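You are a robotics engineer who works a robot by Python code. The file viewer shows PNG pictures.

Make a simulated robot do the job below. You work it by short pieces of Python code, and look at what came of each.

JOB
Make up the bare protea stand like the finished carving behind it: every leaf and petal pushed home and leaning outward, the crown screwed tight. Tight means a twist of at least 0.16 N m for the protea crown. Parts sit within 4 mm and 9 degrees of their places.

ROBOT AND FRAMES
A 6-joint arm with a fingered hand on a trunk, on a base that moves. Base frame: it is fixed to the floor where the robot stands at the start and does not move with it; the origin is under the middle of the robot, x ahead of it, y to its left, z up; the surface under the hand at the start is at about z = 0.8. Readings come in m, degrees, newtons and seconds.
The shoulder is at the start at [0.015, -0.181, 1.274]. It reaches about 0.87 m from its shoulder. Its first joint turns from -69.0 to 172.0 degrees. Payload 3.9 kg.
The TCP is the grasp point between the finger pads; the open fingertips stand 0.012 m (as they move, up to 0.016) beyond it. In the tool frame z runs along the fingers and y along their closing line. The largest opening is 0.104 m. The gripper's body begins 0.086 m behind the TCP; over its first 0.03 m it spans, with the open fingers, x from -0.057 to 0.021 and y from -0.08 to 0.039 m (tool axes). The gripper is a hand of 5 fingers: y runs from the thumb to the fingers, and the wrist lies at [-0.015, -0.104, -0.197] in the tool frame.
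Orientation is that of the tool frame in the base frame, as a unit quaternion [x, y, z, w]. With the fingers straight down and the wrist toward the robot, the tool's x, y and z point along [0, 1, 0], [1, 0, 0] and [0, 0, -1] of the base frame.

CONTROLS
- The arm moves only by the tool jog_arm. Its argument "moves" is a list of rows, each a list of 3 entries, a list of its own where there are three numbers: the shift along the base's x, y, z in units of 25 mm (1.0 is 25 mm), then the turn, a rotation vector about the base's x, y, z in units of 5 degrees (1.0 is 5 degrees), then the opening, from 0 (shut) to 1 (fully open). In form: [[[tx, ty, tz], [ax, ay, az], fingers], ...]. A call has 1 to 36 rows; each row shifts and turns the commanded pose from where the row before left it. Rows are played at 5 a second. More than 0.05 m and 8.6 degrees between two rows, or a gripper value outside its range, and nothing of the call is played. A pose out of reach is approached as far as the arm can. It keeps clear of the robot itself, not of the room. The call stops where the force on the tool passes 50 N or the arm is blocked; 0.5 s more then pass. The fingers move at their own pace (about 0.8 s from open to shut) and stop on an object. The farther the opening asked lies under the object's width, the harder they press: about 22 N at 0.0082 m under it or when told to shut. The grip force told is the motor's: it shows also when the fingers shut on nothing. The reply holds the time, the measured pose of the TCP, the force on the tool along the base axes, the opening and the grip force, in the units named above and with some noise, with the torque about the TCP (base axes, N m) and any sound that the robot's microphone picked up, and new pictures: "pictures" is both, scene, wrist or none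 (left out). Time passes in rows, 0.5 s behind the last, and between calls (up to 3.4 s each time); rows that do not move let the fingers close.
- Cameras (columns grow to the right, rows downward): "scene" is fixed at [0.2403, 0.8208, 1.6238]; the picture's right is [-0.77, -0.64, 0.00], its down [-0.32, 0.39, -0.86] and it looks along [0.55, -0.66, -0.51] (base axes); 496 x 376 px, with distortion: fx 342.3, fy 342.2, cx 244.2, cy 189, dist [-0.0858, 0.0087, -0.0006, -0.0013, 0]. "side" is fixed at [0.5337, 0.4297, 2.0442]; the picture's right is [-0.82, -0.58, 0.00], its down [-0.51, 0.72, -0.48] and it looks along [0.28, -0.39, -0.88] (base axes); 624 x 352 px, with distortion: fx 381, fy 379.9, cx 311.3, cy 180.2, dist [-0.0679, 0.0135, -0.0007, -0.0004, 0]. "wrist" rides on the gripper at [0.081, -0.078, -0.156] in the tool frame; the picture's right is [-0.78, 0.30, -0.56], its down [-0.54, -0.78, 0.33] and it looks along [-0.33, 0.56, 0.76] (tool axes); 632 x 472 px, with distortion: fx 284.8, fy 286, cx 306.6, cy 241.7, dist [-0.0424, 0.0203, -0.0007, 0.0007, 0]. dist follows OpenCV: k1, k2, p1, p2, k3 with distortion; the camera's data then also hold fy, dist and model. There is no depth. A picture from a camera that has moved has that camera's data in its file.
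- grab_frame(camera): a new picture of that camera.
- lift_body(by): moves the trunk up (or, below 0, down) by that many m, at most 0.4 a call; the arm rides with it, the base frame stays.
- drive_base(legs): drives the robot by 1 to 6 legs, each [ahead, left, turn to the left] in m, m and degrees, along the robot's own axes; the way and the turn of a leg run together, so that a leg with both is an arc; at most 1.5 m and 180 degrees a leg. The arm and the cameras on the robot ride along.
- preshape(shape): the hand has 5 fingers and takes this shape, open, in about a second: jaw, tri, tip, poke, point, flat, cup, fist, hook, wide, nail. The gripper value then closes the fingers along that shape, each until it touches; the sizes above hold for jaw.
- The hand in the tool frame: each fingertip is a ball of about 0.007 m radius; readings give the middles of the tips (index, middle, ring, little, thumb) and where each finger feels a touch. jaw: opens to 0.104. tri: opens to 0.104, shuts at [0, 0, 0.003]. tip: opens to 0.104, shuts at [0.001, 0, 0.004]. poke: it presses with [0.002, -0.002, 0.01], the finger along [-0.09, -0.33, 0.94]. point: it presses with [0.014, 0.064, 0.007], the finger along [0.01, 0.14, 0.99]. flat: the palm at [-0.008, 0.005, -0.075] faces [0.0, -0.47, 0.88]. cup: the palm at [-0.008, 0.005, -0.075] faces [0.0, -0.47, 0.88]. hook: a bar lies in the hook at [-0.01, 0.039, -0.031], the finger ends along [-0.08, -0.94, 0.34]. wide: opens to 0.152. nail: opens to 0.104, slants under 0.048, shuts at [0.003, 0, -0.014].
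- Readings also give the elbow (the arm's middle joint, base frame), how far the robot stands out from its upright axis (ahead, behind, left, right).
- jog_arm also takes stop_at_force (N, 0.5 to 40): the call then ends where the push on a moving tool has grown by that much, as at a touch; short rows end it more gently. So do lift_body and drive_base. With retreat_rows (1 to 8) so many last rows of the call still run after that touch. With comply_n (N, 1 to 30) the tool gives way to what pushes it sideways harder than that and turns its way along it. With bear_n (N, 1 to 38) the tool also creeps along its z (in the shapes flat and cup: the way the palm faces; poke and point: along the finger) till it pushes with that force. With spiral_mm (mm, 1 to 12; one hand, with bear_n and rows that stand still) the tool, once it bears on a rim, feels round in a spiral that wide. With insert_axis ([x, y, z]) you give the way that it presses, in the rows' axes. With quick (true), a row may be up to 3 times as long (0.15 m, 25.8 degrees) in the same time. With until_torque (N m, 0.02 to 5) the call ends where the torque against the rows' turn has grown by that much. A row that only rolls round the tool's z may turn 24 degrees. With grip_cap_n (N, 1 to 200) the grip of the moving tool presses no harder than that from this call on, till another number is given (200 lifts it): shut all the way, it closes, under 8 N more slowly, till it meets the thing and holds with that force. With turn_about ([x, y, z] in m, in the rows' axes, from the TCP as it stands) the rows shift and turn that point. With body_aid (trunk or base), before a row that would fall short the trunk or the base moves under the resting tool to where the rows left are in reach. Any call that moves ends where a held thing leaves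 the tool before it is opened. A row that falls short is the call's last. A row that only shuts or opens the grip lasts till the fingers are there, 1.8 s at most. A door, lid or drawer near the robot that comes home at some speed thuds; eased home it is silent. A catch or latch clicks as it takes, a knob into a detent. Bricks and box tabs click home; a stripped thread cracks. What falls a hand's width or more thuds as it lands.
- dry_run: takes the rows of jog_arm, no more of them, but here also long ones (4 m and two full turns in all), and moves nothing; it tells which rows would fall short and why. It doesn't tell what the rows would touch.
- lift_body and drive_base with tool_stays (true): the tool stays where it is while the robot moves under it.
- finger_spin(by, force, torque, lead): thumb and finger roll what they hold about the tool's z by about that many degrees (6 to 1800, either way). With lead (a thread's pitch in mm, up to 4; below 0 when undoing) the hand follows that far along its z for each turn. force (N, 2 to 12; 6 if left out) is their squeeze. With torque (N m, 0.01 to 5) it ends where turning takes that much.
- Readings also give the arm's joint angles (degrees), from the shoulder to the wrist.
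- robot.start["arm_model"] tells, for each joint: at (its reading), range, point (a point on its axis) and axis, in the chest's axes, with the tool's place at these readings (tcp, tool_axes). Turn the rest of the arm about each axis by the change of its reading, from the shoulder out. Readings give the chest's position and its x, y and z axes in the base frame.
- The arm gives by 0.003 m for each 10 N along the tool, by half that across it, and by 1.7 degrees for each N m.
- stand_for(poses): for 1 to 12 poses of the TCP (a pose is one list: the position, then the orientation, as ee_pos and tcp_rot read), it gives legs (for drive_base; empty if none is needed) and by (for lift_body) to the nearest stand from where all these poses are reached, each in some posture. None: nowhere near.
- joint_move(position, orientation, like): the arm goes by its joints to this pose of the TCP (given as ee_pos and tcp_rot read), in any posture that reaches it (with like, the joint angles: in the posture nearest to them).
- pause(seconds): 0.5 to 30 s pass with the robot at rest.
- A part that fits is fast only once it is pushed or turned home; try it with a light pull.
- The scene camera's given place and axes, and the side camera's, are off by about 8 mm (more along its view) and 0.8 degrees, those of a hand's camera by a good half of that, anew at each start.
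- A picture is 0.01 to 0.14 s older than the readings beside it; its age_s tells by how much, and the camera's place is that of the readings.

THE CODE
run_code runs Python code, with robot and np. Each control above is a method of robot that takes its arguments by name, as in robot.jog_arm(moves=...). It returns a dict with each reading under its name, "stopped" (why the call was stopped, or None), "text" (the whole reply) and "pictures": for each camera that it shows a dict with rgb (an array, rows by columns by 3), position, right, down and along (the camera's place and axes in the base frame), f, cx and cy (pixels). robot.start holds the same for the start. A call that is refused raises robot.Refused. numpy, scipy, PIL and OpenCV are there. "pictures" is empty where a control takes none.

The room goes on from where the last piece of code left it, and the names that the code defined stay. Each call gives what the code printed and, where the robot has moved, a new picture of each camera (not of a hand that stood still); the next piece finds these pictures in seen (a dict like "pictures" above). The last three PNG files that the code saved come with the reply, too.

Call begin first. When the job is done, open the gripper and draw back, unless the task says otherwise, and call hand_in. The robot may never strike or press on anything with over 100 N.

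Request:
begin()

```text
The code runs in /workdir/runs/start0.
time_s: 0.0
ee_pos: [0.4463, -0.3981, 1.2325]
tcp_rot: [0.707, 0.707, 0.001, -0.001]
ft_force: [-0.9, 0.6, 0.4]
torque: [0.01, 0.0, 0.0]
finger_gap: 0.1033
grasp_force: 0.0
shape: jaw
fingertips: [[0.0063, 0.0581, 0.0035], [-0.0113, 0.0591, 0.0034], [-0.0276, 0.0593, -0.0004], [-0.0429, 0.0566, -0.0189], [0.0, -0.0588, 0.0018]]
joint angles: [48.7, 53.3, 0.0, 118.3, 61.3, -116.0, 25.0]
elbow: [0.1816, -0.4451, 1.1615]
trunk travel left (down, up): [-0.377, 0.08]
robot x, y, heading: [-0.0018, 0.0025, -0.1]
stands out: [0.521, 0.284, 0.284, 0.529]
chest position: [-0.0235, -0.0045, 1.273]
chest axes: [[0.9998, 0.0001, -0.0191], [0.0, 1.0, 0.0036], [0.0191, -0.0036, 0.9998]]
at 0 s; pictures: scene, wrist, side
```

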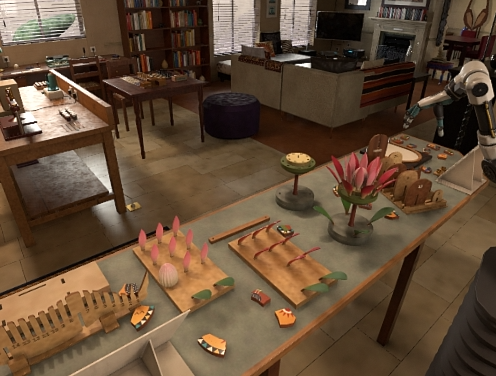

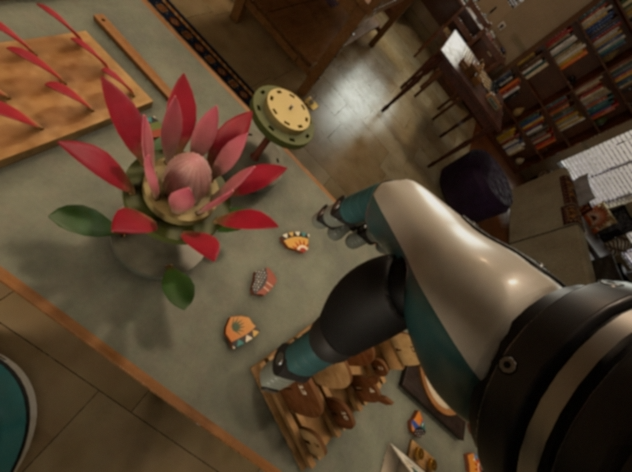

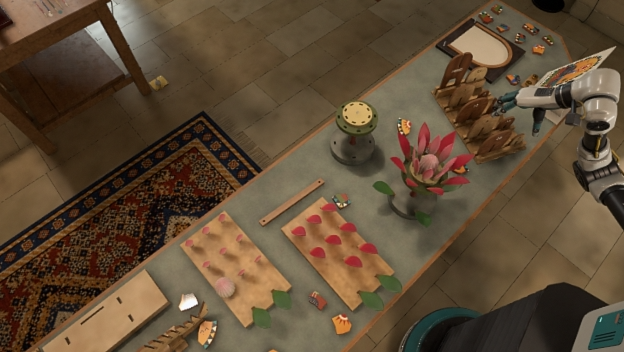

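```python
import numpy as np, cv2, os
from PIL import Image
s=robot.start
print(s.keys())
print(s['arm_model'])
for k,v in s['pictures'].items():
    print(k,{a:b for a,b in v.items() if a!='rgb'})
def save(img,name,box=None,sc=3):
    im=Image.fromarray(img)
    if box: im=im.crop(box)
    im=im.resize((int(im.width*sc),int(im.height*sc)),Image.LANCZOS)
    im.save(name)
save(s['pictures']['scene']['rgb'],'a.png',(110,120,430,350),4)
save(s['pictures']['side']['rgb'],'b.png',(170,80,490,350),4)
save(s['pictures']['wrist']['rgb'],'c.png',(0,0,340,330),3.5)
print(os.getcwd())
```

```text
dict_keys(['stopped', 'text', 'time_s', 'ee_pos', 'tcp_rot', 'ft_force', 'torque', 'finger_gap', 'grasp_force', 'shape', 'fingertips', 'joint angles', 'elbow', 'trunk travel left (down, up)', 'robot x, y, heading', 'stands out', 'chest position', 'chest axes', 'pictures', 'arm_model'])
{'at': [48.69, 53.3, 0.0, 118.32, 61.33, -116.04, 24.98], 'range': [[-66.0, 170.0], [-23.0, 147.0], [0.0, 0.0], [2.0, 144.0], [-164.0, 164.0], [-115.0, 115.0], [-172.0, 172.0]], 'point': [[0.0389, -0.107, 0.0015], [0.0389, -0.1767, 0.0017], [0.0835, -0.2564, -0.0371], [0.2073, -0.4424, -0.1053], [0.2641, -0.4263, -0.0228], [0.3603, -0.4032, 0.1682], [0.3943, -0.4034, 0.1251]], 'axis': [[-0.0001, -1.0, 0.0036], [-0.6595, -0.0027, -0.7517], [0.0, 0.0, 0.0], [-0.6028, -0.5956, 0.5309], [0.3674, 0.3834, 0.8473], [0.3322, -0.9051, 0.2655], [0.6192, -0.0031, -0.7853]], 'slides': [False, False, False, False, False, False, False], 'tcp': [0.469, -0.389, -0.0267], 'tool_axes': [[-0.0006, 1.0, -0.0044], [0.9998, 0.0007, 0.0219], [0.0219, -0.0044, -0.9998]]}
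scene {'position': array([0.2403, 0.8208, 1.6238]), 'right': array([-0.7726, -0.635 ,  0.    ]), 'down': array([-0.3243,  0.3946, -0.8597]), 'along': array([ 0.5459, -0.6642, -0.5108]), 'f': 342.3, 'cx': 244.2, 'cy': 189.0, 'fy': 342.2, 'dist': array([-0.0858,  0.0087, -0.0006, -0.0013,  0.    ]), 'model': 'radial', 'age_s': 0.105}
wrist {'position': array([ 0.368 , -0.3175,  1.3896]), 'right': array([ 0.2953, -0.7776,  0.5551]), 'down': array([-0.7764, -0.5339, -0.3349]), 'along': array([ 0.5568, -0.332 , -0.7614]), 'f': 284.8, 'cx': 306.6, 'cy': 241.7, 'fy': 286.0, 'dist': array([-0.0424,  0.0203, -0.0007,  0.0007,  0.    ]), 'model': 'radial', 'age_s': 0.101}
side {'position': array([0.5337, 0.4297, 2.0442]), 'right': array([-0.8166, -0.5772,  0.    ]), 'down': array([-0.5064,  0.7164, -0.4799]), 'along': array([ 0.277 , -0.3919, -0.8773]), 'f': 381.0, 'cx': 311.3, 'cy': 180.2, 'fy': 379.9, 'dist': array([-0.0679,  0.0135, -0.0007, -0.0004,  0.    ]), 'model': 'radial', 'age_s': 0.109}
/workdir/runs/start0
at 0 s; pictures: a.png, b.png, c.png
```

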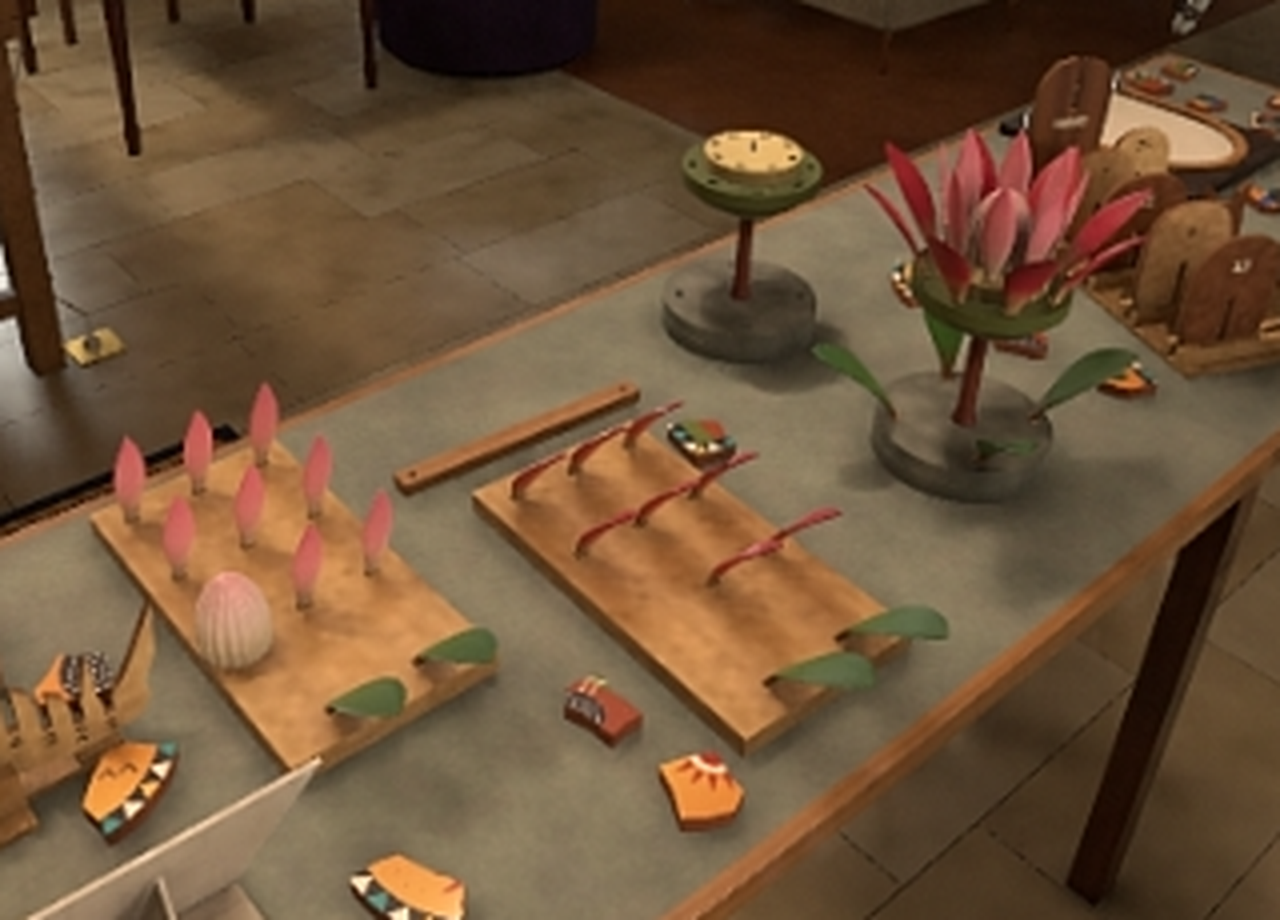

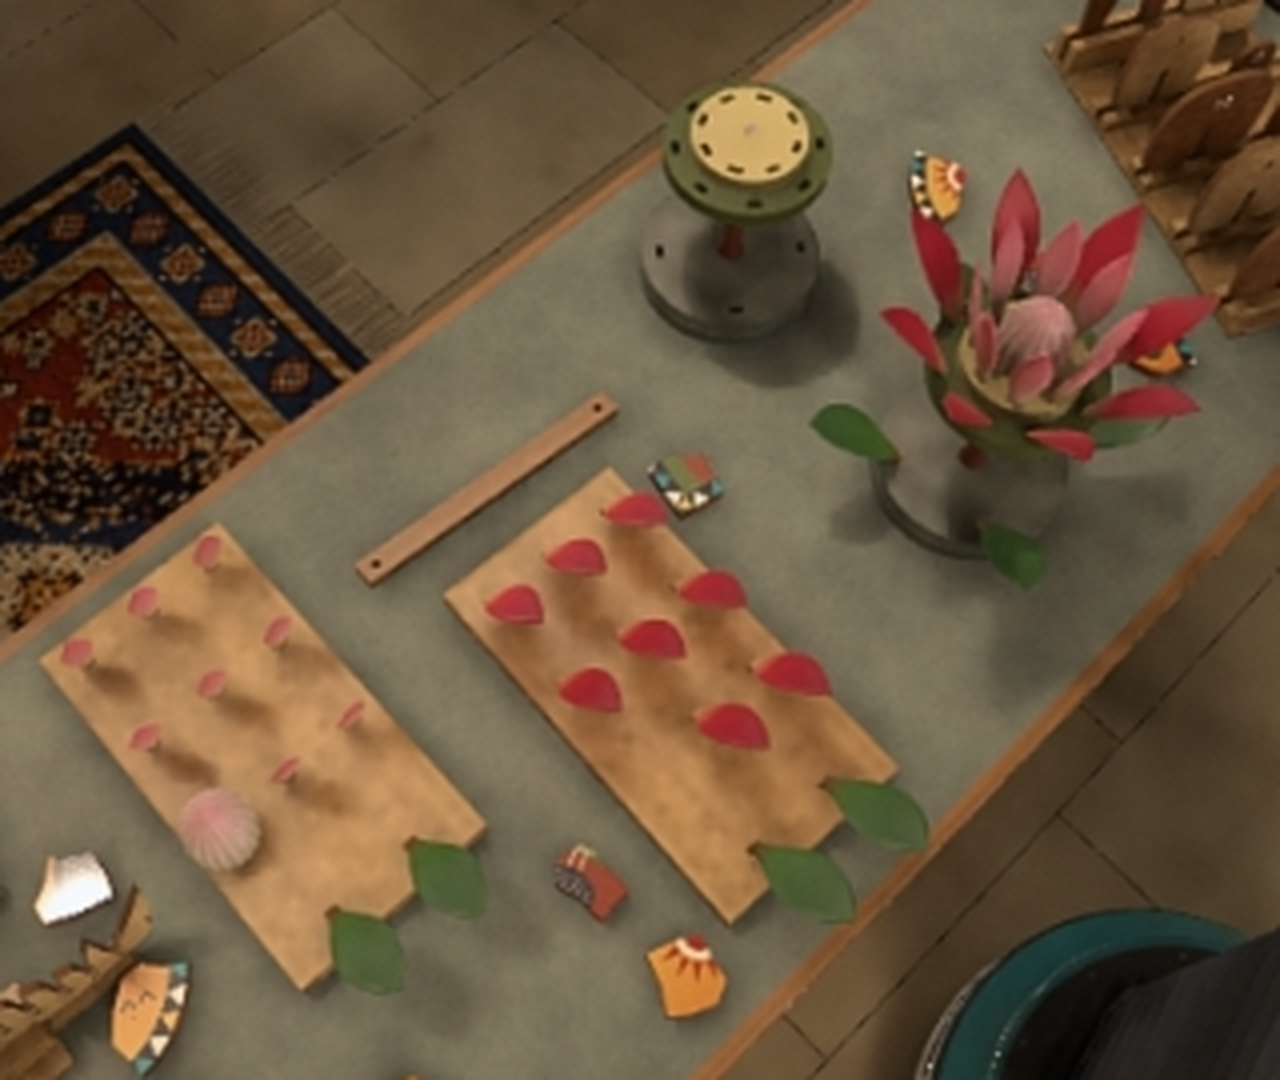

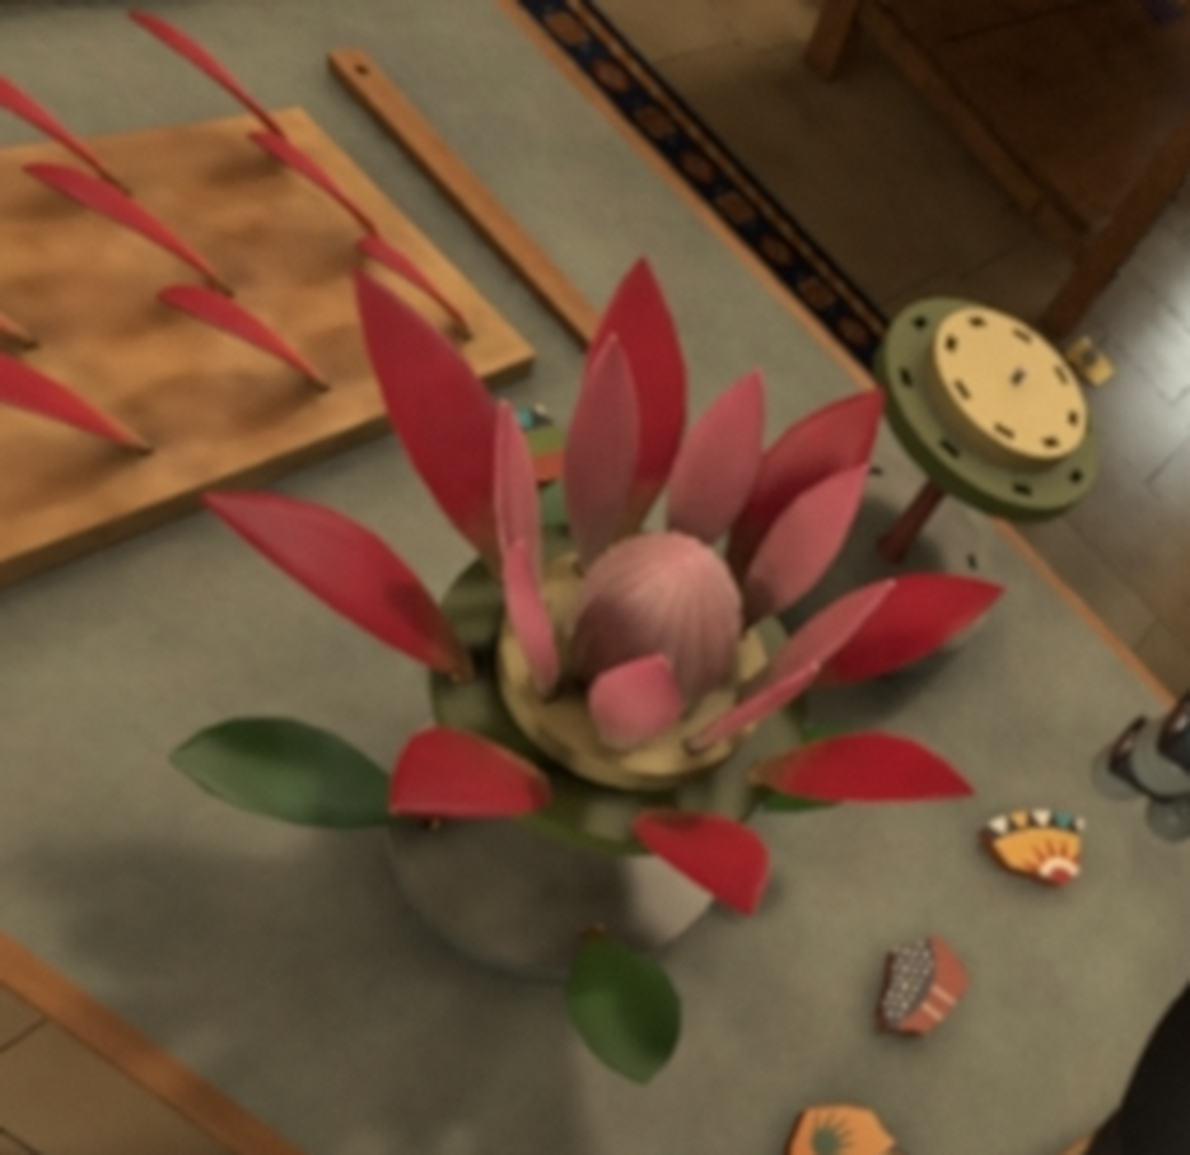

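```python
import time
from scipy.spatial.transform import Rotation as Rot
from scipy.optimize import least_squares
np.set_printoptions(precision=4,suppress=True,linewidth=160)
def Kof(c): return np.array([[c['f'],0,c['cx']],[0,c.get('fy',c['f']),c['cy']],[0,0,1.]])
def Rc(c):
    M=np.array([c['right'],c['down'],c['along']],float).T
    U,_,Vt=np.linalg.svd(M); return U@Vt
def ray(c,uv):
    p=cv2.undistortPoints(np.array([[uv]],float),Kof(c),np.array(c['dist'],float))[0,0]
    d=Rc(c)@np.array([p[0],p[1],1.]); return np.array(c['position'],float),d/np.linalg.norm(d)
def proj(c,P):
    P=np.atleast_2d(np.array(P,float)); Q=(P-c['position'])@Rc(c)
    x=Q[:,0]/Q[:,2];y=Q[:,1]/Q[:,2];r2=x*x+y*y;k1,k2,p1,p2,k3=c['dist']
    f=1+k1*r2+k2*r2*r2+k3*r2**3
    xd=x*f+2*p1*x*y+p2*(r2+2*x*x); yd=y*f+p1*(r2+2*y*y)+2*p2*x*y
    return np.stack([c['f']*xd+c['cx'],c['fy']*yd+c['cy']],1)
def tri(obs):
    A=np.zeros((3,3));b=np.zeros(3)
    for c,uv in obs:
        o,d=ray(c,uv);M=np.eye(3)-np.outer(d,d);A+=M;b+=M@o
    P=np.linalg.solve(A,b)
    return P,[float(np.round(np.linalg.norm(proj(c,P)[0]-uv),1)) for c,uv in obs]
def onz(c,uv,z):
    o,d=ray(c,uv);return o+d*(z-o[2])/d[2]
P0=s['pictures']
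sc=lambda u,v:(P0['scene'],np.array([110+u/4-.375,120+v/4-.375]))
sd=lambda u,v:(P0['side'],np.array([170+u/4-.375,80+v/4-.375]))
wr=lambda u,v:(P0['wrist'],np.array([u/3.5-.36,v/3.5-.36]))
print('stand top',tri([sc(753,152),sd(750,133),wr(1012,383)]))
print('stand stem base',tri([sc(741,296),sd(731,255),wr(890,555)]))
print('model crown top',tri([sc(1003,190),sd(1043,312),wr(680,560)]))
print('model stem base',tri([sc(964,422),sd(972,460)]))
print('crown top',tri([sc(230,575),sd(212,812)]))
print('rackA corners',tri([sc(472,495),sd(445,596)]),tri([sc(745,738),sd(731,920)]),tri([sc(908,643),sd(897,768)]))
print('rackB corners',tri([sc(90,518),sd(40,660)]),tri([sc(497,665),sd(487,825)]))
print('stick',tri([sc(410,474),sd(375,565),]),tri([sc(623,388),sd(597,408),wr(361,68)]))
for uv in [(0,660),(860,0),(700,1075),(1280,480)]: print(onz(*sd(*uv),0.8))
for uv in [(402,133),(463,150),(478,185),(235,376),(0,290)]: print(onz(P0['scene'],uv,0.8))
```

```text
stand top (array([ 0.8912, -0.3359,  1.009 ]), [2.0, 2.3, 3.7])
stand stem base (array([ 0.8913, -0.3369,  0.8279]), [1.5, 2.3, 3.5])
model crown top (array([ 0.5973, -0.2698,  1.0795]), [1.6, 2.2, 2.2])
model stem base (array([ 0.5922, -0.2738,  0.8242]), [1.5, 1.6])
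crown top (array([0.9162, 0.3634, 0.8918]), [1.9, 1.9])
rackA corners (array([0.904 , 0.0992, 0.809 ]), [1.7, 1.9]) (array([0.5547, 0.1873, 0.8159]), [1.9, 1.8]) (array([0.5094, 0.0008, 0.7948]), [2.2, 2.2])
rackB corners (array([1.1492, 0.3463, 0.8089]), [1.5, 1.6]) (array([0.7579, 0.2345, 0.7962]), [1.7, 1.7])
stick (array([0.9727, 0.1106, 0.8054]), [1.7, 1.8]) (array([ 0.8316, -0.0203,  0.9471]), [11.4, 15.3, 19.2])
[1.1782 0.3624 0.8   ]
[ 0.9549 -0.7237  0.8   ]
[0.5075 0.2916 0.8   ]
[ 0.344  -0.4376  0.8   ]
[ 0.7693 -1.49    0.8   ]
[ 0.3811 -1.4621  0.8   ]
[ 0.2363 -1.0269  0.8   ]
[0.5592 0.4683 0.8   ]
[1.3249 0.7528 0.8   ]
at 0 s; pictures: none, as the robot has not moved
```

```python
def gam(img,g=0.6): return (255*(img/255.)**g).astype(np.uint8)
save(gam(P0['scene']['rgb']),'a.png',None,3)
save(gam(P0['side']['rgb']),'b.png',None,2.5)
for n,uv in dict(benchleg=(121,212),benchleg2=(28,245),pouf=(232,140),sofa=(332,135),sofa2=(400,128),tleg=(383,343),smalltable=(203,140),st2=(143,157),black=(455,148)).items(): print(n,onz(P0['scene'],uv,0))
for n,uv in dict(benchleg=(146,93),benchleg2=(50,152),black=(548,8),rug=(203,112)).items(): print(n,onz(P0['side'],uv,0))
for uv in [(497,2),(540,20),(565,42),(572,60),(560,115)]: print(onz(P0['side'],uv,0.8))
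```

```text
benchleg [ 2.5358 -0.3386  0.    ]
benchleg2 [2.7031 0.3722 0.    ]
pouf [ 2.8383 -2.1047  0.    ]
sofa [ 1.9663 -3.0485  0.    ]
sofa2 [ 1.3642 -3.9086  0.    ]
tleg [ 0.3649 -0.5101  0.    ]
smalltable [ 3.1142 -1.8796  0.    ]
st2 [ 3.2868 -1.1145  0.    ]
black [ 0.6098 -3.6767  0.    ]
benchleg [ 2.5489 -0.3834  0.    ]
benchleg2 [2.7047 0.3363 0.    ]
black [ 0.4957 -3.0276  0.    ]
rug [ 2.091  -0.4912  0.    ]
[ 0.7482 -1.5516  0.8   ]
[ 0.5152 -1.5516  0.8   ]
[ 0.3608 -1.4671  0.8   ]
[ 0.2967 -1.3625  0.8   ]
[ 0.246  -0.9941  0.8   ]
at 0 s; pictures: a.png, b.png
```

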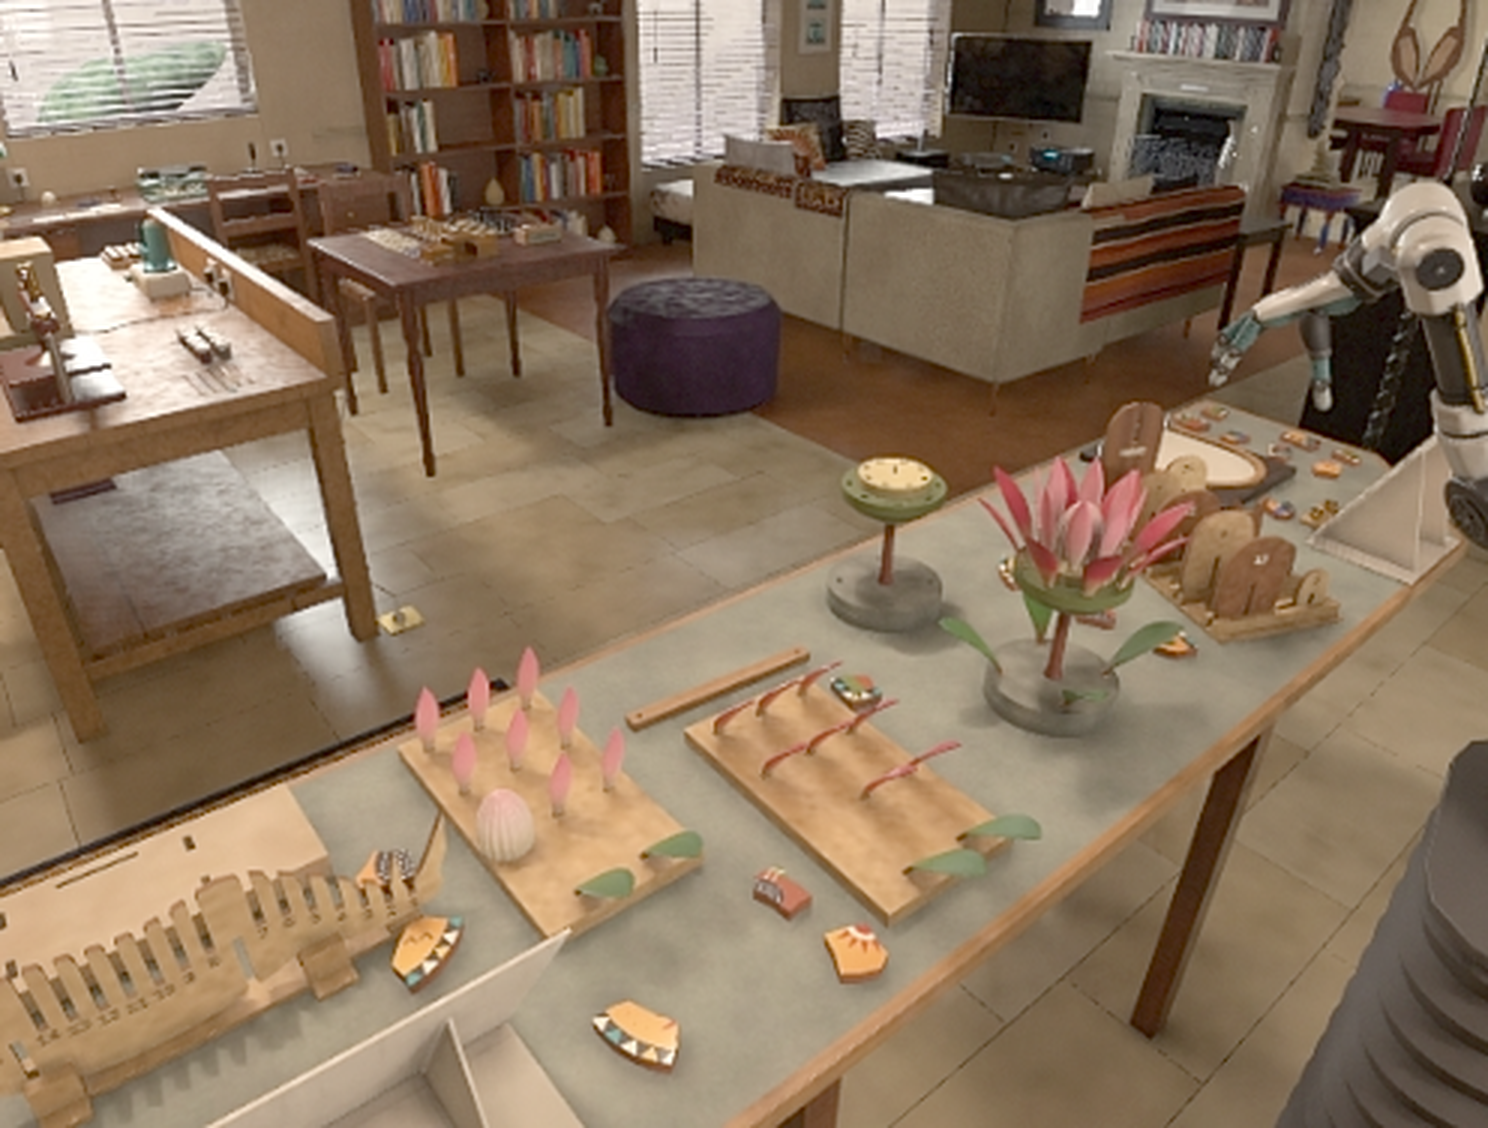

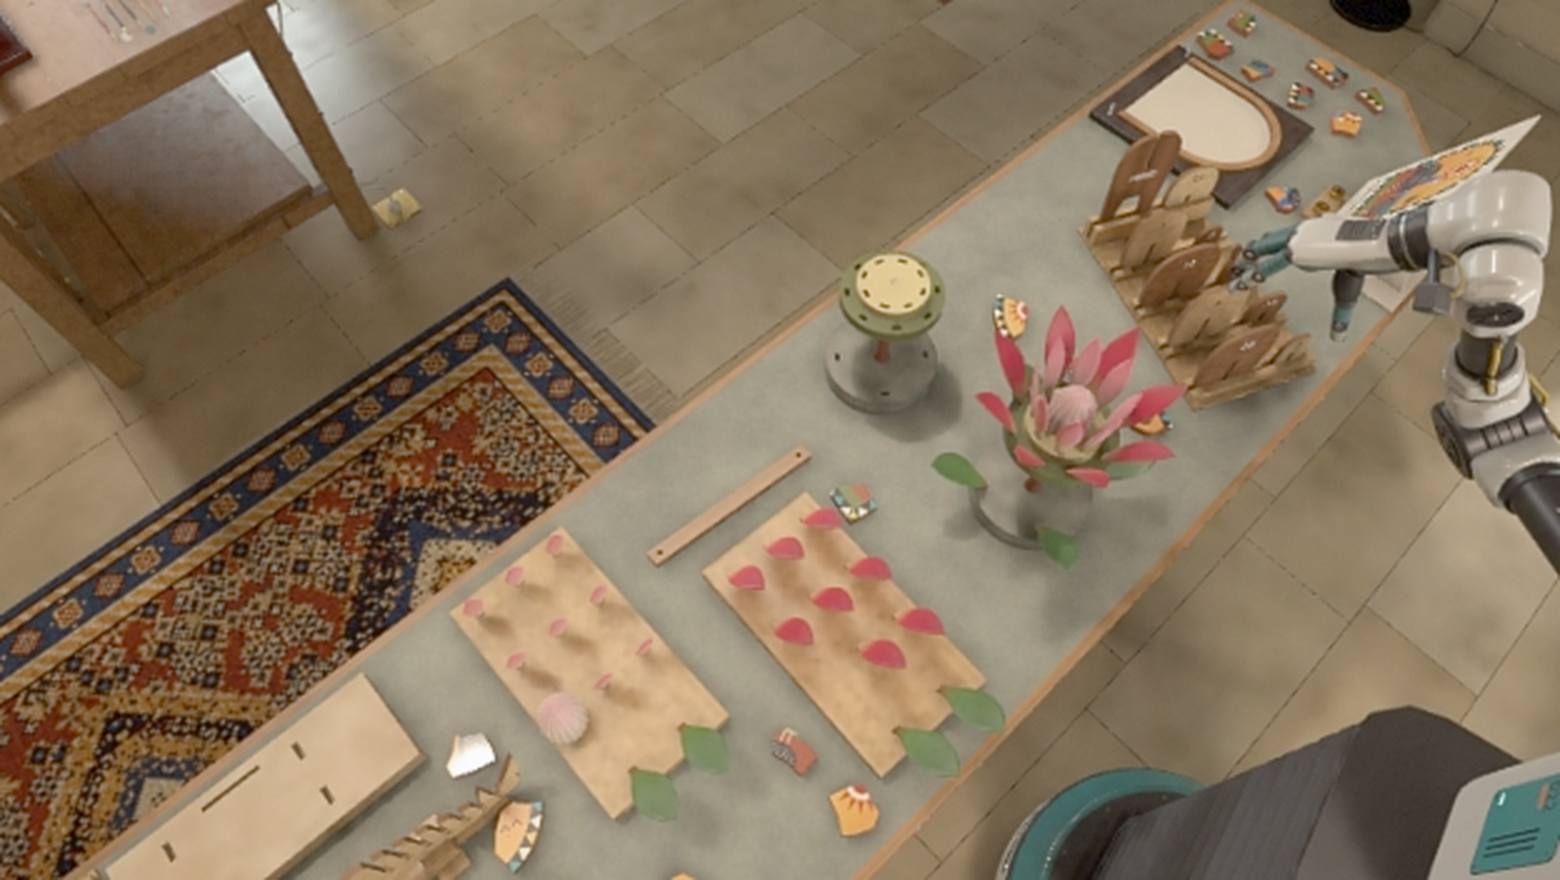

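```python
import pickle
AM=s['arm_model']
JI=[0,1,3,4,5,6]
Q0=np.array(AM['at']);JR=np.array(AM['range']);JP=np.array(AM['point']);JA=np.array(AM['axis'])
def orth(M):
    U,_,Vt=np.linalg.svd(M); return U@Vt
TCP0=np.array(AM['tcp']);TR0=orth(np.array(AM['tool_axes']).T)
def rv(v): return Rot.from_rotvec(v).as_matrix()
def Rz(a): return rv([0,0,np.radians(a)])
def Rx(a): return rv([np.radians(a),0,0])
def Ry(a): return rv([0,np.radians(a),0])
def fk(q,full=False):
    R=np.eye(3);t=np.zeros(3);pts=[];axs=[]
    for i in JI:
        a=JA[i]/np.linalg.norm(JA[i]);p=JP[i]
        pts.append(R@p+t);axs.append(R@a)
        Ri=rv(a*np.radians(q[i]-Q0[i]))
        t=t+R@(p-Ri@p);R=R@Ri
    if full: return R@TCP0+t,R@TR0,np.array(pts),np.array(axs)
    return R@TCP0+t,R@TR0
ST={'r':s,'g':1.0}
def upd(r):
    ST['r']=r;return r
def pos(): return np.array(ST['r']['ee_pos'],float)
def rot(): return Rot.from_quat(ST['r']['tcp_rot']).as_matrix()
def quat(R): return Rot.from_matrix(R).as_quat().tolist()
def chest(r=None):
    r=r or ST['r'];return np.array(r['chest position']),orth(np.array(r['chest axes']).T)
def ik(p,R,q0,ch=None,it=60):
    cp,cR=ch or chest();pc=cR.T@(p-cp);Rt=cR.T@R;q=np.array(q0,float)
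    for k in range(it):
        t,Rr,pts,axs=fk(q,True)
        e=np.r_[pc-t,0.3*Rot.from_matrix(Rt@Rr.T).as_rotvec()]
        if np.linalg.norm(e)<2e-4: return q,True
        J=np.vstack([np.cross(axs,t-pts).T,0.3*axs.T])
        dq=J.T@np.linalg.solve(J@J.T+1e-4*np.eye(6),e)
        m=np.abs(dq).max()
        if m>0.4: dq*=0.4/m
        q[JI]+=np.degrees(dq);q=np.clip(q,JR[:,0],JR[:,1])
    return q,False
def brief(r=None):
    r=r or ST['r']
    print('t',r['time_s'],'p',np.array(r['ee_pos']),'F',r['ft_force'],'T',r['torque'],'gap',r['finger_gap'],'gf',r['grasp_force'],'q',r['joint angles'],'STOP:' if r['stopped'] else '',r['stopped'] or '')
def rows_to(p0,R0,p1,R1,g,v=0.03,w=7):
    d=p1-p0;a=Rot.from_matrix(R1@R0.T).as_rotvec()
    n=int(max(1,np.ceil(np.linalg.norm(d)/v),np.ceil(np.degrees(np.linalg.norm(a))/w)))
    return [[(d/n/0.025).tolist(),(np.degrees(a)/n/5).tolist(),g] for _ in range(n)]
def jog(rows,**k):
    for i in range(0,len(rows),36):
        r=upd(robot.jog_arm(moves=rows[i:i+36],**k));ST['g']=rows[-1][2]
        if r['stopped']: print('STOPPED',r['stopped']);break
    return r
def goto(p,R=None,g=None,v=0.03,w=7,**k):
    R=rot() if R is None else R;g=ST['g'] if g is None else g
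    return jog(rows_to(pos(),rot(),np.array(p,float),R,g,v,w),**k)
cw=P0['wrist'];CT=rot().T@(cw['position']-pos());CR=rot().T@Rc(cw)
print(CT,CR)
RD=np.array([[0,1,0],[1,0,0],[0,0,-1.]]).T
print(fk(Q0),chest()[1]@TCP0+chest()[0])
# shoulder/wrist geometry
_,_,pts,axs=fk(Q0,True);print((pts-TCP0)@TR0,axs@TR0)
print(s['text'])
```

```text
[ 0.081  -0.0783 -0.1569] [[-0.776  -0.5349 -0.3342]
 [ 0.2953 -0.7764  0.5568]
 [-0.5573  0.3334  0.7605]]
(array([ 0.469 , -0.389 , -0.0267]), array([[-0.0006,  0.9998,  0.0219],
       [ 1.    ,  0.0007, -0.0044],
       [-0.0044,  0.0219, -0.9998]])) [ 0.4449 -0.3934  1.2359]
[[ 0.2821 -0.4292 -0.0389]
 [ 0.2124 -0.4292 -0.0387]
 [-0.0529 -0.2634  0.0731]
 [-0.0372 -0.2048 -0.0082]
 [-0.015  -0.1044 -0.1972]
 [-0.015  -0.0714 -0.1533]] [[-1.     -0.0007  0.0008]
 [ 0.001  -0.6758  0.7371]
 [-0.5976 -0.5915 -0.5414]
 [ 0.3795  0.3862 -0.8408]
 [-0.9064  0.3373 -0.2542]
 [-0.      0.6018  0.7986]]
time_s: 0.0
ee_pos: [0.4463, -0.3981, 1.2325]
tcp_rot: [0.707, 0.707, 0.001, -0.001]
ft_force: [-0.9, 0.6, 0.4]
torque: [0.01, 0.0, 0.0]
finger_gap: 0.1033
grasp_force: 0.0
shape: jaw
fingertips: [[0.0063, 0.0581, 0.0035], [-0.0113, 0.0591, 0.0034], [-0.0276, 0.0593, -0.0004], [-0.0429, 0.0566, -0.0189], [0.0, -0.0588, 0.0018]]
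joint angles: [48.7, 53.3, 0.0, 118.3, 61.3, -116.0, 25.0]
elbow: [0.1816, -0.4451, 1.1615]
trunk travel left (down, up): [-0.377, 0.08]
robot x, y, heading: [-0.0018, 0.0025, -0.1]
stands out: [0.521, 0.284, 0.284, 0.529]
chest position: [-0.0235, -0.0045, 1.273]
chest axes: [[0.9998, 0.0001, -0.0191], [0.0, 1.0, 0.0036], [0.0191, -0.0036, 0.9998]]
at 0 s; pictures: none, as the robot has not moved
```

```python
upd(robot.lift_body(by=0.075));brief()
ims=[]
for sh in ['tri','nail','tip']:
    upd(robot.preshape(shape=sh));print(sh,ST['r']['fingertips'])
    for g in [0.3,0.0]:
        r=jog([[[0,0,0],[0,0,0],g]]*2,pictures='both');print(g,r['finger_gap'],r['grasp_force'],r['fingertips'])
    sdp=robot.grab_frame(camera='side')
    ims.append(np.hstack([cv2.resize(r['pictures']['wrist']['rgb'][140:440,200:600],(800,600),interpolation=cv2.INTER_CUBIC),cv2.resize(sdp['pictures']['side']['rgb'][40:160,484:624],(700,600),interpolation=cv2.INTER_CUBIC)]))
print(sdp.keys())
for i,n in enumerate('abc'): save(gam(ims[i],0.7),n+'.png',None,1)
```

```text
t 1.5 p [ 0.4456 -0.3985  1.3068] F [-0.8, -0.2, 0.7] T [-0.01, 0.0, 0.05] gap 0.1033 gf 0.0 q [47.3, 52.4, 0.0, 117.8, 60.0, -115.8, 24.2]  
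tri [[0.0088, 0.058, 0.0029], [-0.0092, 0.0586, 0.0038], [-0.0253, -0.0077, -0.051], [-0.0355, -0.0084, -0.0565], [0.0, -0.0588, 0.0018]]
0.3 0.03 0.0 [[0.0086, 0.0226, 0.0036], [-0.009, 0.023, 0.0047], [-0.0252, -0.0065, -0.0553], [-0.0358, -0.0092, -0.0616], [0.0, -0.0225, 0.0023]]
0.0 0.0 21.9 [[0.0085, 0.0016, 0.004], [-0.0095, 0.0016, 0.0018], [-0.025, -0.0065, -0.0577], [-0.0363, -0.0084, -0.0649], [-0.0001, -0.0013, 0.0021]]
nail [[0.0022, 0.0551, 0.0047], [-0.0091, -0.0055, -0.045], [-0.0249, -0.0067, -0.0566], [-0.0356, -0.0081, -0.0637], [0.0016, -0.0536, 0.0034]]
0.3 0.0312 0.1 [[0.002, 0.0227, -0.0141], [-0.0089, -0.0039, -0.0475], [-0.0248, -0.0069, -0.0545], [-0.0376, -0.0079, -0.0621], [0.0012, -0.0233, -0.0145]]
0.0 0.0 22.4 [[0.0041, 0.004, -0.0133], [-0.0083, -0.004, -0.0489], [-0.025, -0.0066, -0.0576], [-0.036, -0.009, -0.0635], [0.0016, -0.0072, -0.0161]]
tip [[0.0004, 0.0534, 0.0039], [-0.0078, -0.0039, -0.0476], [-0.0252, -0.0065, -0.0562], [-0.036, -0.009, -0.0635], [0.0013, -0.055, 0.0027]]
0.3 0.0305 0.0 [[-0.0005, 0.0227, 0.0042], [-0.0081, -0.0038, -0.0468], [-0.0248, -0.0081, -0.0555], [-0.0356, -0.0077, -0.0623], [0.0001, -0.0233, 0.0032]]
0.0 0.0001 22.0 [[0.0007, 0.005, 0.0038], [-0.0077, -0.0031, -0.0517], [-0.026, -0.0068, -0.0602], [-0.0358, -0.0066, -0.0658], [-0.0021, -0.0022, 0.0024]]
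dict_keys(['stopped', 'text', 'taken', 'pictures'])
at 16 s; pictures: scene, wrist, side, a.png, b.png, c.png
```

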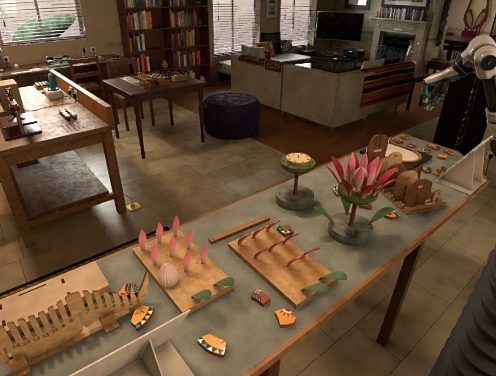

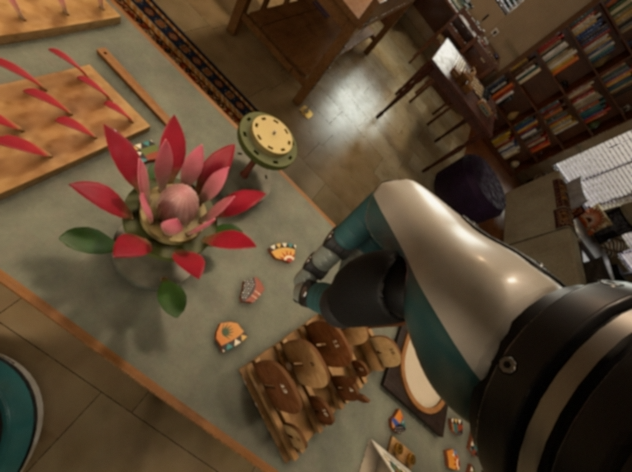

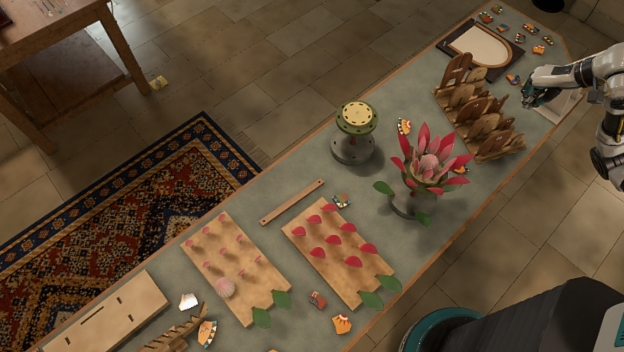

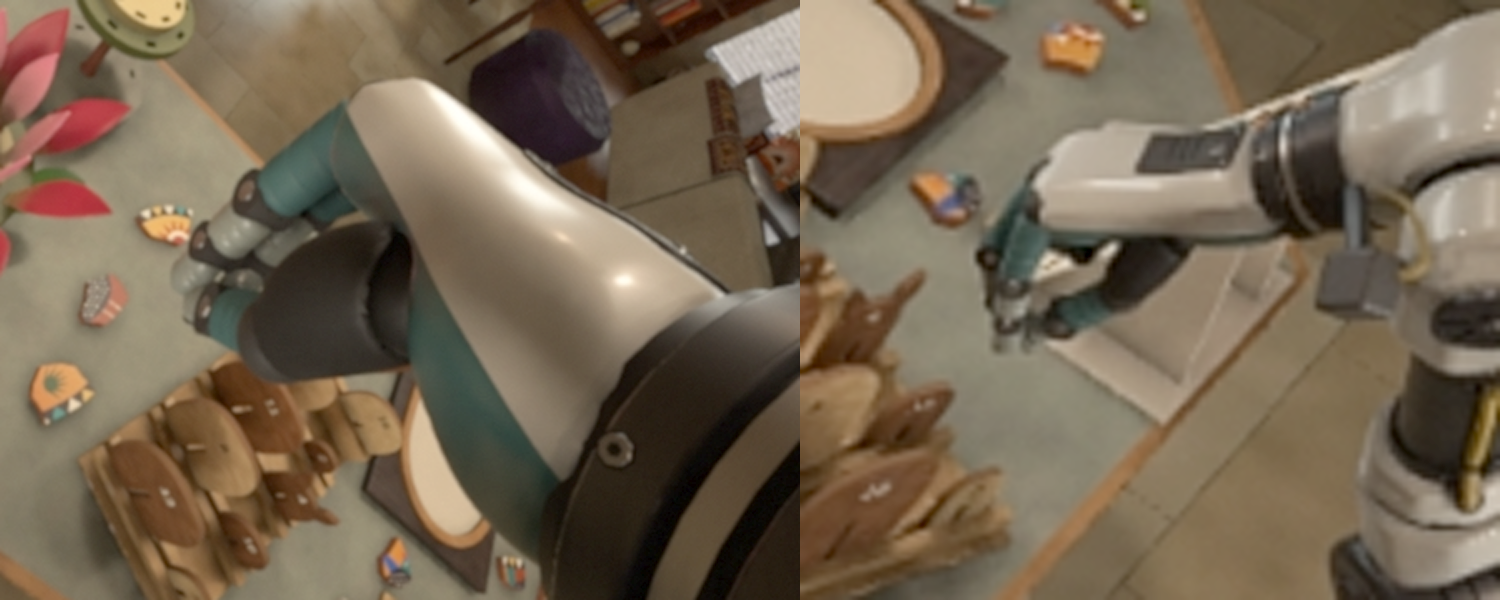

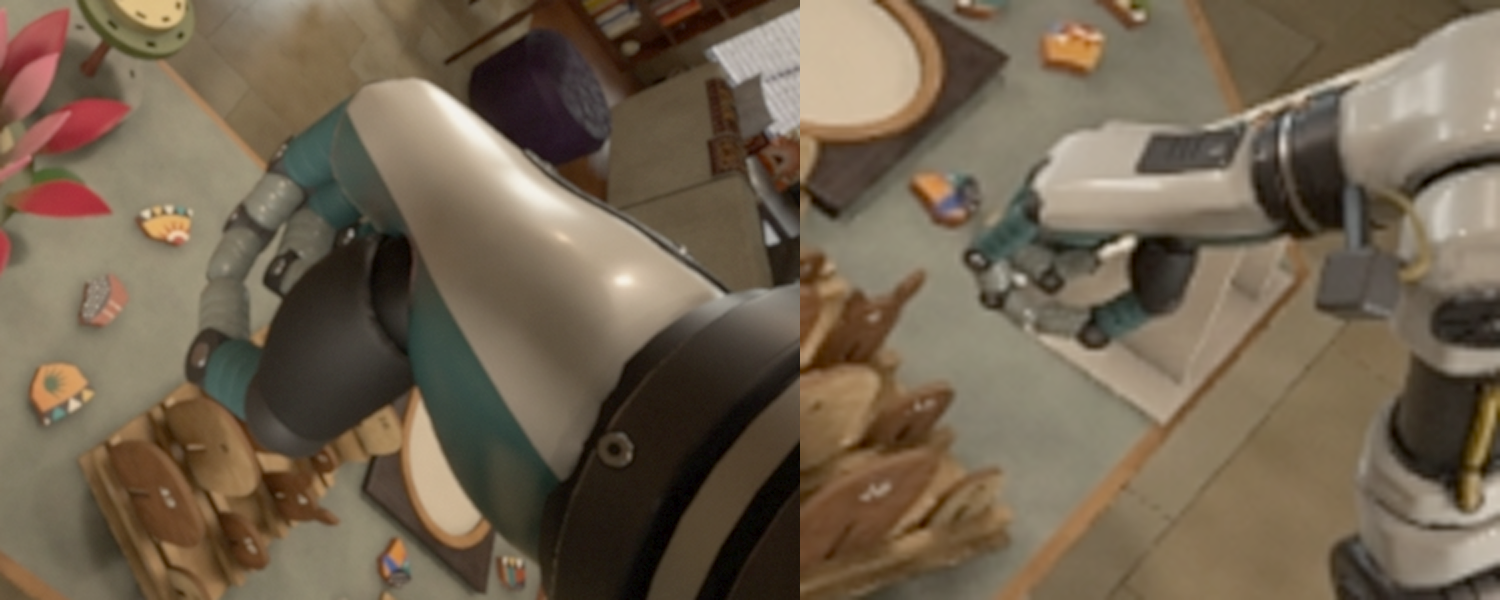

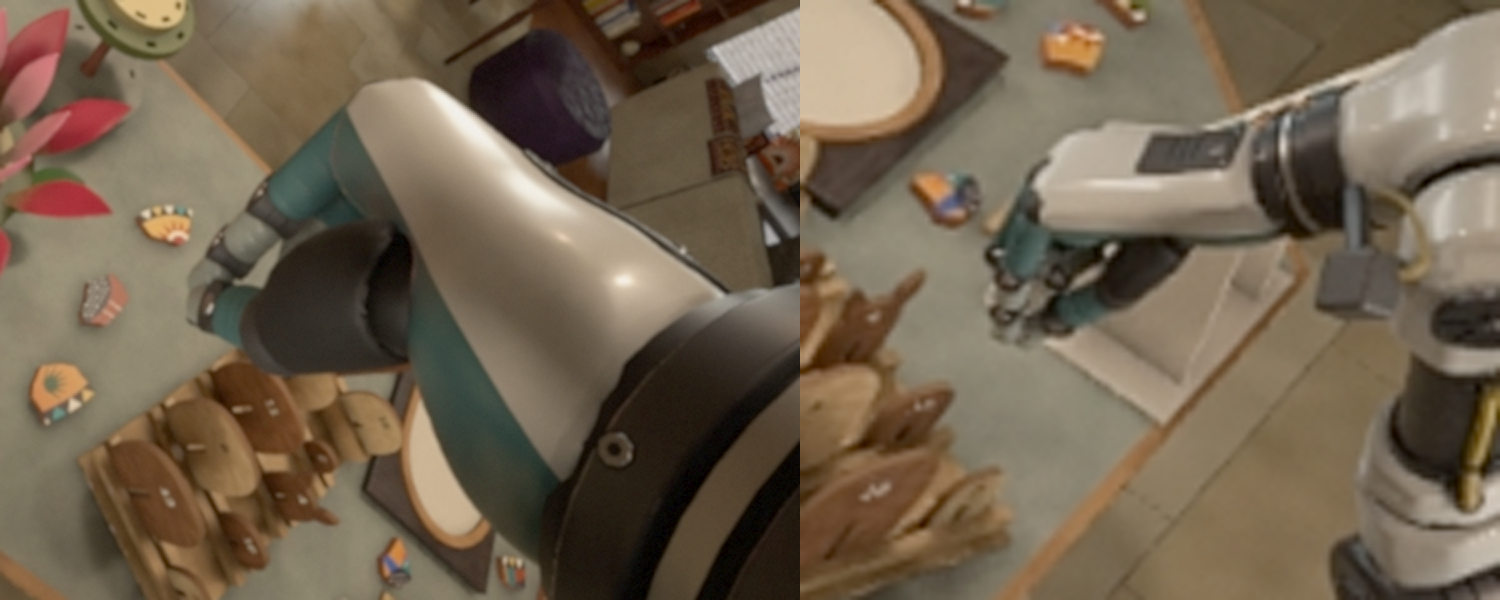

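```python
jog([[[0,0,0],[0,0,0],0.2]]*2)
# hand spheres in tool frame (x,y,z,r)
HS=np.array([[0,0.012,0.002,0.014],[0,-0.012,0.002,0.014],[0,0.028,-0.02,0.016],[0,-0.025,-0.022,0.016],[0.0,-0.035,-0.05,0.022],[0,0.033,-0.045,0.018],
 [-0.02,0.015,-0.045,0.028],[-0.035,0.01,-0.055,0.026],[0,0.018,-0.08,0.026],[-0.035,0.012,-0.085,0.026],[-0.005,-0.045,-0.085,0.03],[-0.015,-0.02,-0.105,0.042],[-0.015,-0.05,-0.13,0.045],[-0.015,-0.08,-0.165,0.05],[-0.015,-0.104,-0.197,0.06],[0.085,-0.084,-0.165,0.032],[0.045,-0.084,-0.165,0.025]])
def body(p,R,q,ch=None):
    cp,cR=ch or chest();_,_,pts,_=fk(q,True);W=pts@cR.T+cp
    sp=[np.c_[HS[:,:3]@R.T+p,HS[:,3]]]
    t=np.linspace(0,1,8)[:,None]
    sp.append(np.c_[W[2]*(1-t)+W[4]*t,np.full(8,0.055)]);sp.append(np.c_[W[1]*(1-t)+W[2]*t,np.full(8,0.06)])
    return np.vstack(sp)
OB={'model':(0.595,-0.273,0.135,1.13),'stand':(0.891,-0.336,0.08,1.03),'rackA':(0.80,0.02,0.13,0.92),'rackA2':(0.62,0.07,0.15,0.91),'rackB':(1.0,0.3,0.16,0.92),'rackB2':(0.82,0.34,0.14,0.91),'slabs':(0.68,-0.72,0.18,0.99),'slabs2':(0.48,-0.66,0.16,0.95),'card':(0.3,-0.95,0.2,1.08),'ribs':(1.05,0.72,0.22,1.0),'card2':(0.75,0.65,0.2,1.05)}
def clear(sp,skip=()):
    best=(sp[:,2]-sp[:,3]-0.815).min();nm='table'
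    for k,(x,y,r,h) in OB.items():
        if k in skip: continue
        dr=np.hypot(sp[:,0]-x,sp[:,1]-y)-r;dz=sp[:,2]-h
        d=np.where((dr>0)&(dz>0),np.hypot(dr,dz),np.maximum(dr,dz))-sp[:,3]
        if d.min()<best: best=d.min();nm=k
    return best,nm
def qnow(): return np.array(ST['r']['joint angles'],float)
def margin(q): return np.minimum(q-JR[:,0],JR[:,1]-q)[JI].min()
def pathcheck(p1,R1,p0=None,R0=None,q=None,skip=(),ch=None):
    p0=pos() if p0 is None else p0;R0=rot() if R0 is None else R0;q=qnow() if q is None else q
    a=Rot.from_matrix(R1@R0.T).as_rotvec();n=int(max(2,np.linalg.norm(p1-p0)/0.04,np.degrees(np.linalg.norm(a))/10))
    cl=(9,'');
    for t in np.arange(1,n+1)/n:
        p=p0+(p1-p0)*t;R=rv(a*t)@R0
        q2,ok=ik(p,R,q,ch,25)
        if not ok or np.abs(q2-q).max()>45: return False,cl,q2
        q=q2;cl=min(cl,clear(body(p,R,q,ch),skip))
    return True,cl,q
def viewpose(T,dist,az,el,roll,px=(250,200)):
    d=-np.array([np.cos(np.radians(el))*np.cos(np.radians(az)),np.cos(np.radians(el))*np.sin(np.radians(az)),np.sin(np.radians(el))])
    C=np.array(T)-d*dist
    r=np.array([-np.sin(np.radians(az)),np.cos(np.radians(az)),0]);dn=np.cross(d,r)
    M=np.array([r,dn,d]).T@Rz(roll)
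    v=np.array([(px[0]-306.6)/285,(px[1]-241.7)/286,1]);v/=np.linalg.norm(v)
    ax=np.cross(v,[0,0,1.]);n=np.linalg.norm(ax)
    if n>1e-6: M=M@rv(ax/n*np.arcsin(n))
    R=M@CR.T;return C-R@CT,R
def planview(T,dist,az,el,px=(250,200),minc=0.015,skip=(),**k):
    best=None
    for roll in range(0,360,15):
        p,R=viewpose(T,dist,az,el,roll,px)
        if clear(np.c_[HS[:,:3]@R.T+p,HS[:,3]],skip)[0]<minc: continue
        ok,cl,q=pathcheck(p,R,skip=skip,**k)
        if ok and cl[0]>minc and margin(q)>2:
            q0=k.get('q',qnow())
            scv=min(cl[0],0.04)*1000+min(margin(q),25)-0.08*np.abs(q-q0).sum()
            if best is None or scv>best[0]: best=(scv,p,R,q,cl,roll)
    return best
VIEWS={}
def snap(name,n=1,cam='wrist'):
    cs=[robot.grab_frame(camera=cam)['pictures'][cam] for _ in range(n)]
    c=dict(cs[-1]);c['rgb']=np.mean([x['rgb'] for x in cs],0).round().astype(np.uint8)
    if cam=='wrist':
        c['position']=np.mean([x['position'] for x in cs],0)
        for k in ('right','down','along'): c[k]=np.mean([x[k] for x in cs],0)
    c['r']={k:v for k,v in ST['r'].items() if k!='pictures'}
    VIEWS[name]=c;return c
MOD=np.array([0.595,-0.272,1.04])
for az,el,d in [(180,85,0.27),(180,45,0.26),(130,20,0.27),(200,10,0.28),(230,25,0.27),(100,10,0.28)]:
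    b=planview(MOD,d,az,el,px=(200,190));print(az,el,None if b is None else (b[1],b[3],b[4],b[5]))
```

```text
180 85 None
180 45 None
130 20 None
200 10 None
230 25 (array([ 0.5803, -0.3294,  1.1618]), array([  26.9887,   47.6801,    0.    ,   94.7056,   98.6161,  -70.912 , -129.0499]), (np.float64(0.015309864738617408), 'model'), 240)
100 10 None
at 18 s; pictures: scene, wrist, side
```

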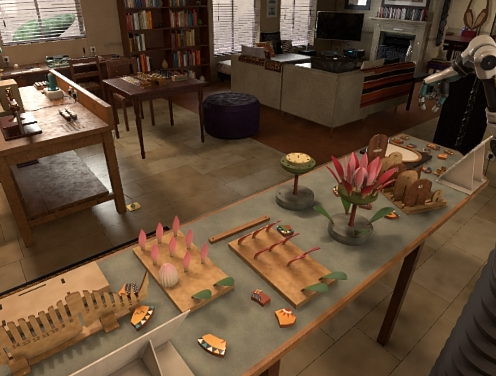

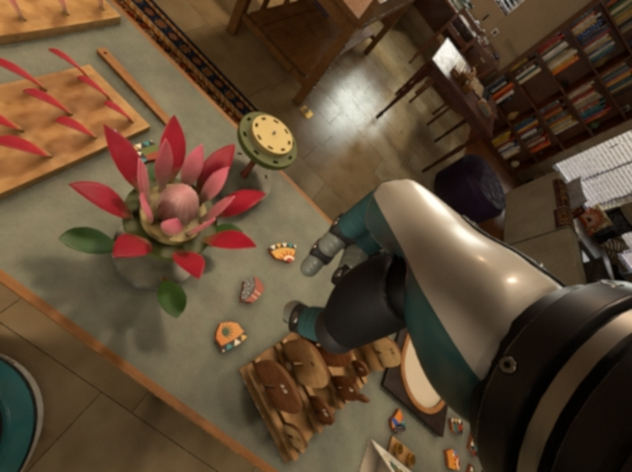

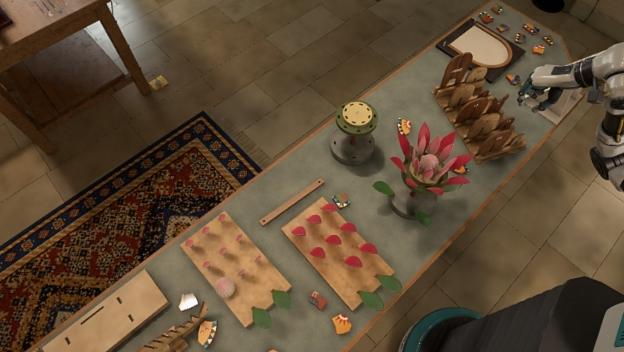

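```python
for az,el,d in [(180,80,0.31),(180,45,0.30),(130,20,0.3),(200,10,0.3),(230,10,0.3),(100,10,0.3),(160,10,0.3),(250,10,0.3),(270,10,0.3)]:
    b=planview(MOD,d,az,el,px=(150,170));print(az,el,None if b is None else (b[1],b[3],b[4],b[5]))
```

```text
180 80 None
180 45 (array([ 0.5382, -0.3666,  1.1872]), array([ 26.7165,  26.7466,   0.    , 119.1103,  18.6467, -87.3006, -28.9514]), (np.float64(0.03979447197701204), 'model'), 285)
130 20 None
200 10 None
230 10 (array([ 0.4169, -0.3164,  1.0284]), array([-10.6448,  61.0597,   0.    ,  93.4218, 132.0074, -53.941 ,  69.2143]), (np.float64(0.025429476186321617), 'model'), 120)
100 10 None
160 10 None
250 10 (array([ 0.4428, -0.3746,  1.0284]), array([  28.3496,   45.0363,    0.    ,   50.212 ,  107.2653, -103.1349,   58.6121]), (np.float64(0.02755254304031919), 'model'), 120)
270 10 None
at 18 s; pictures: none, as the robot has not moved
```

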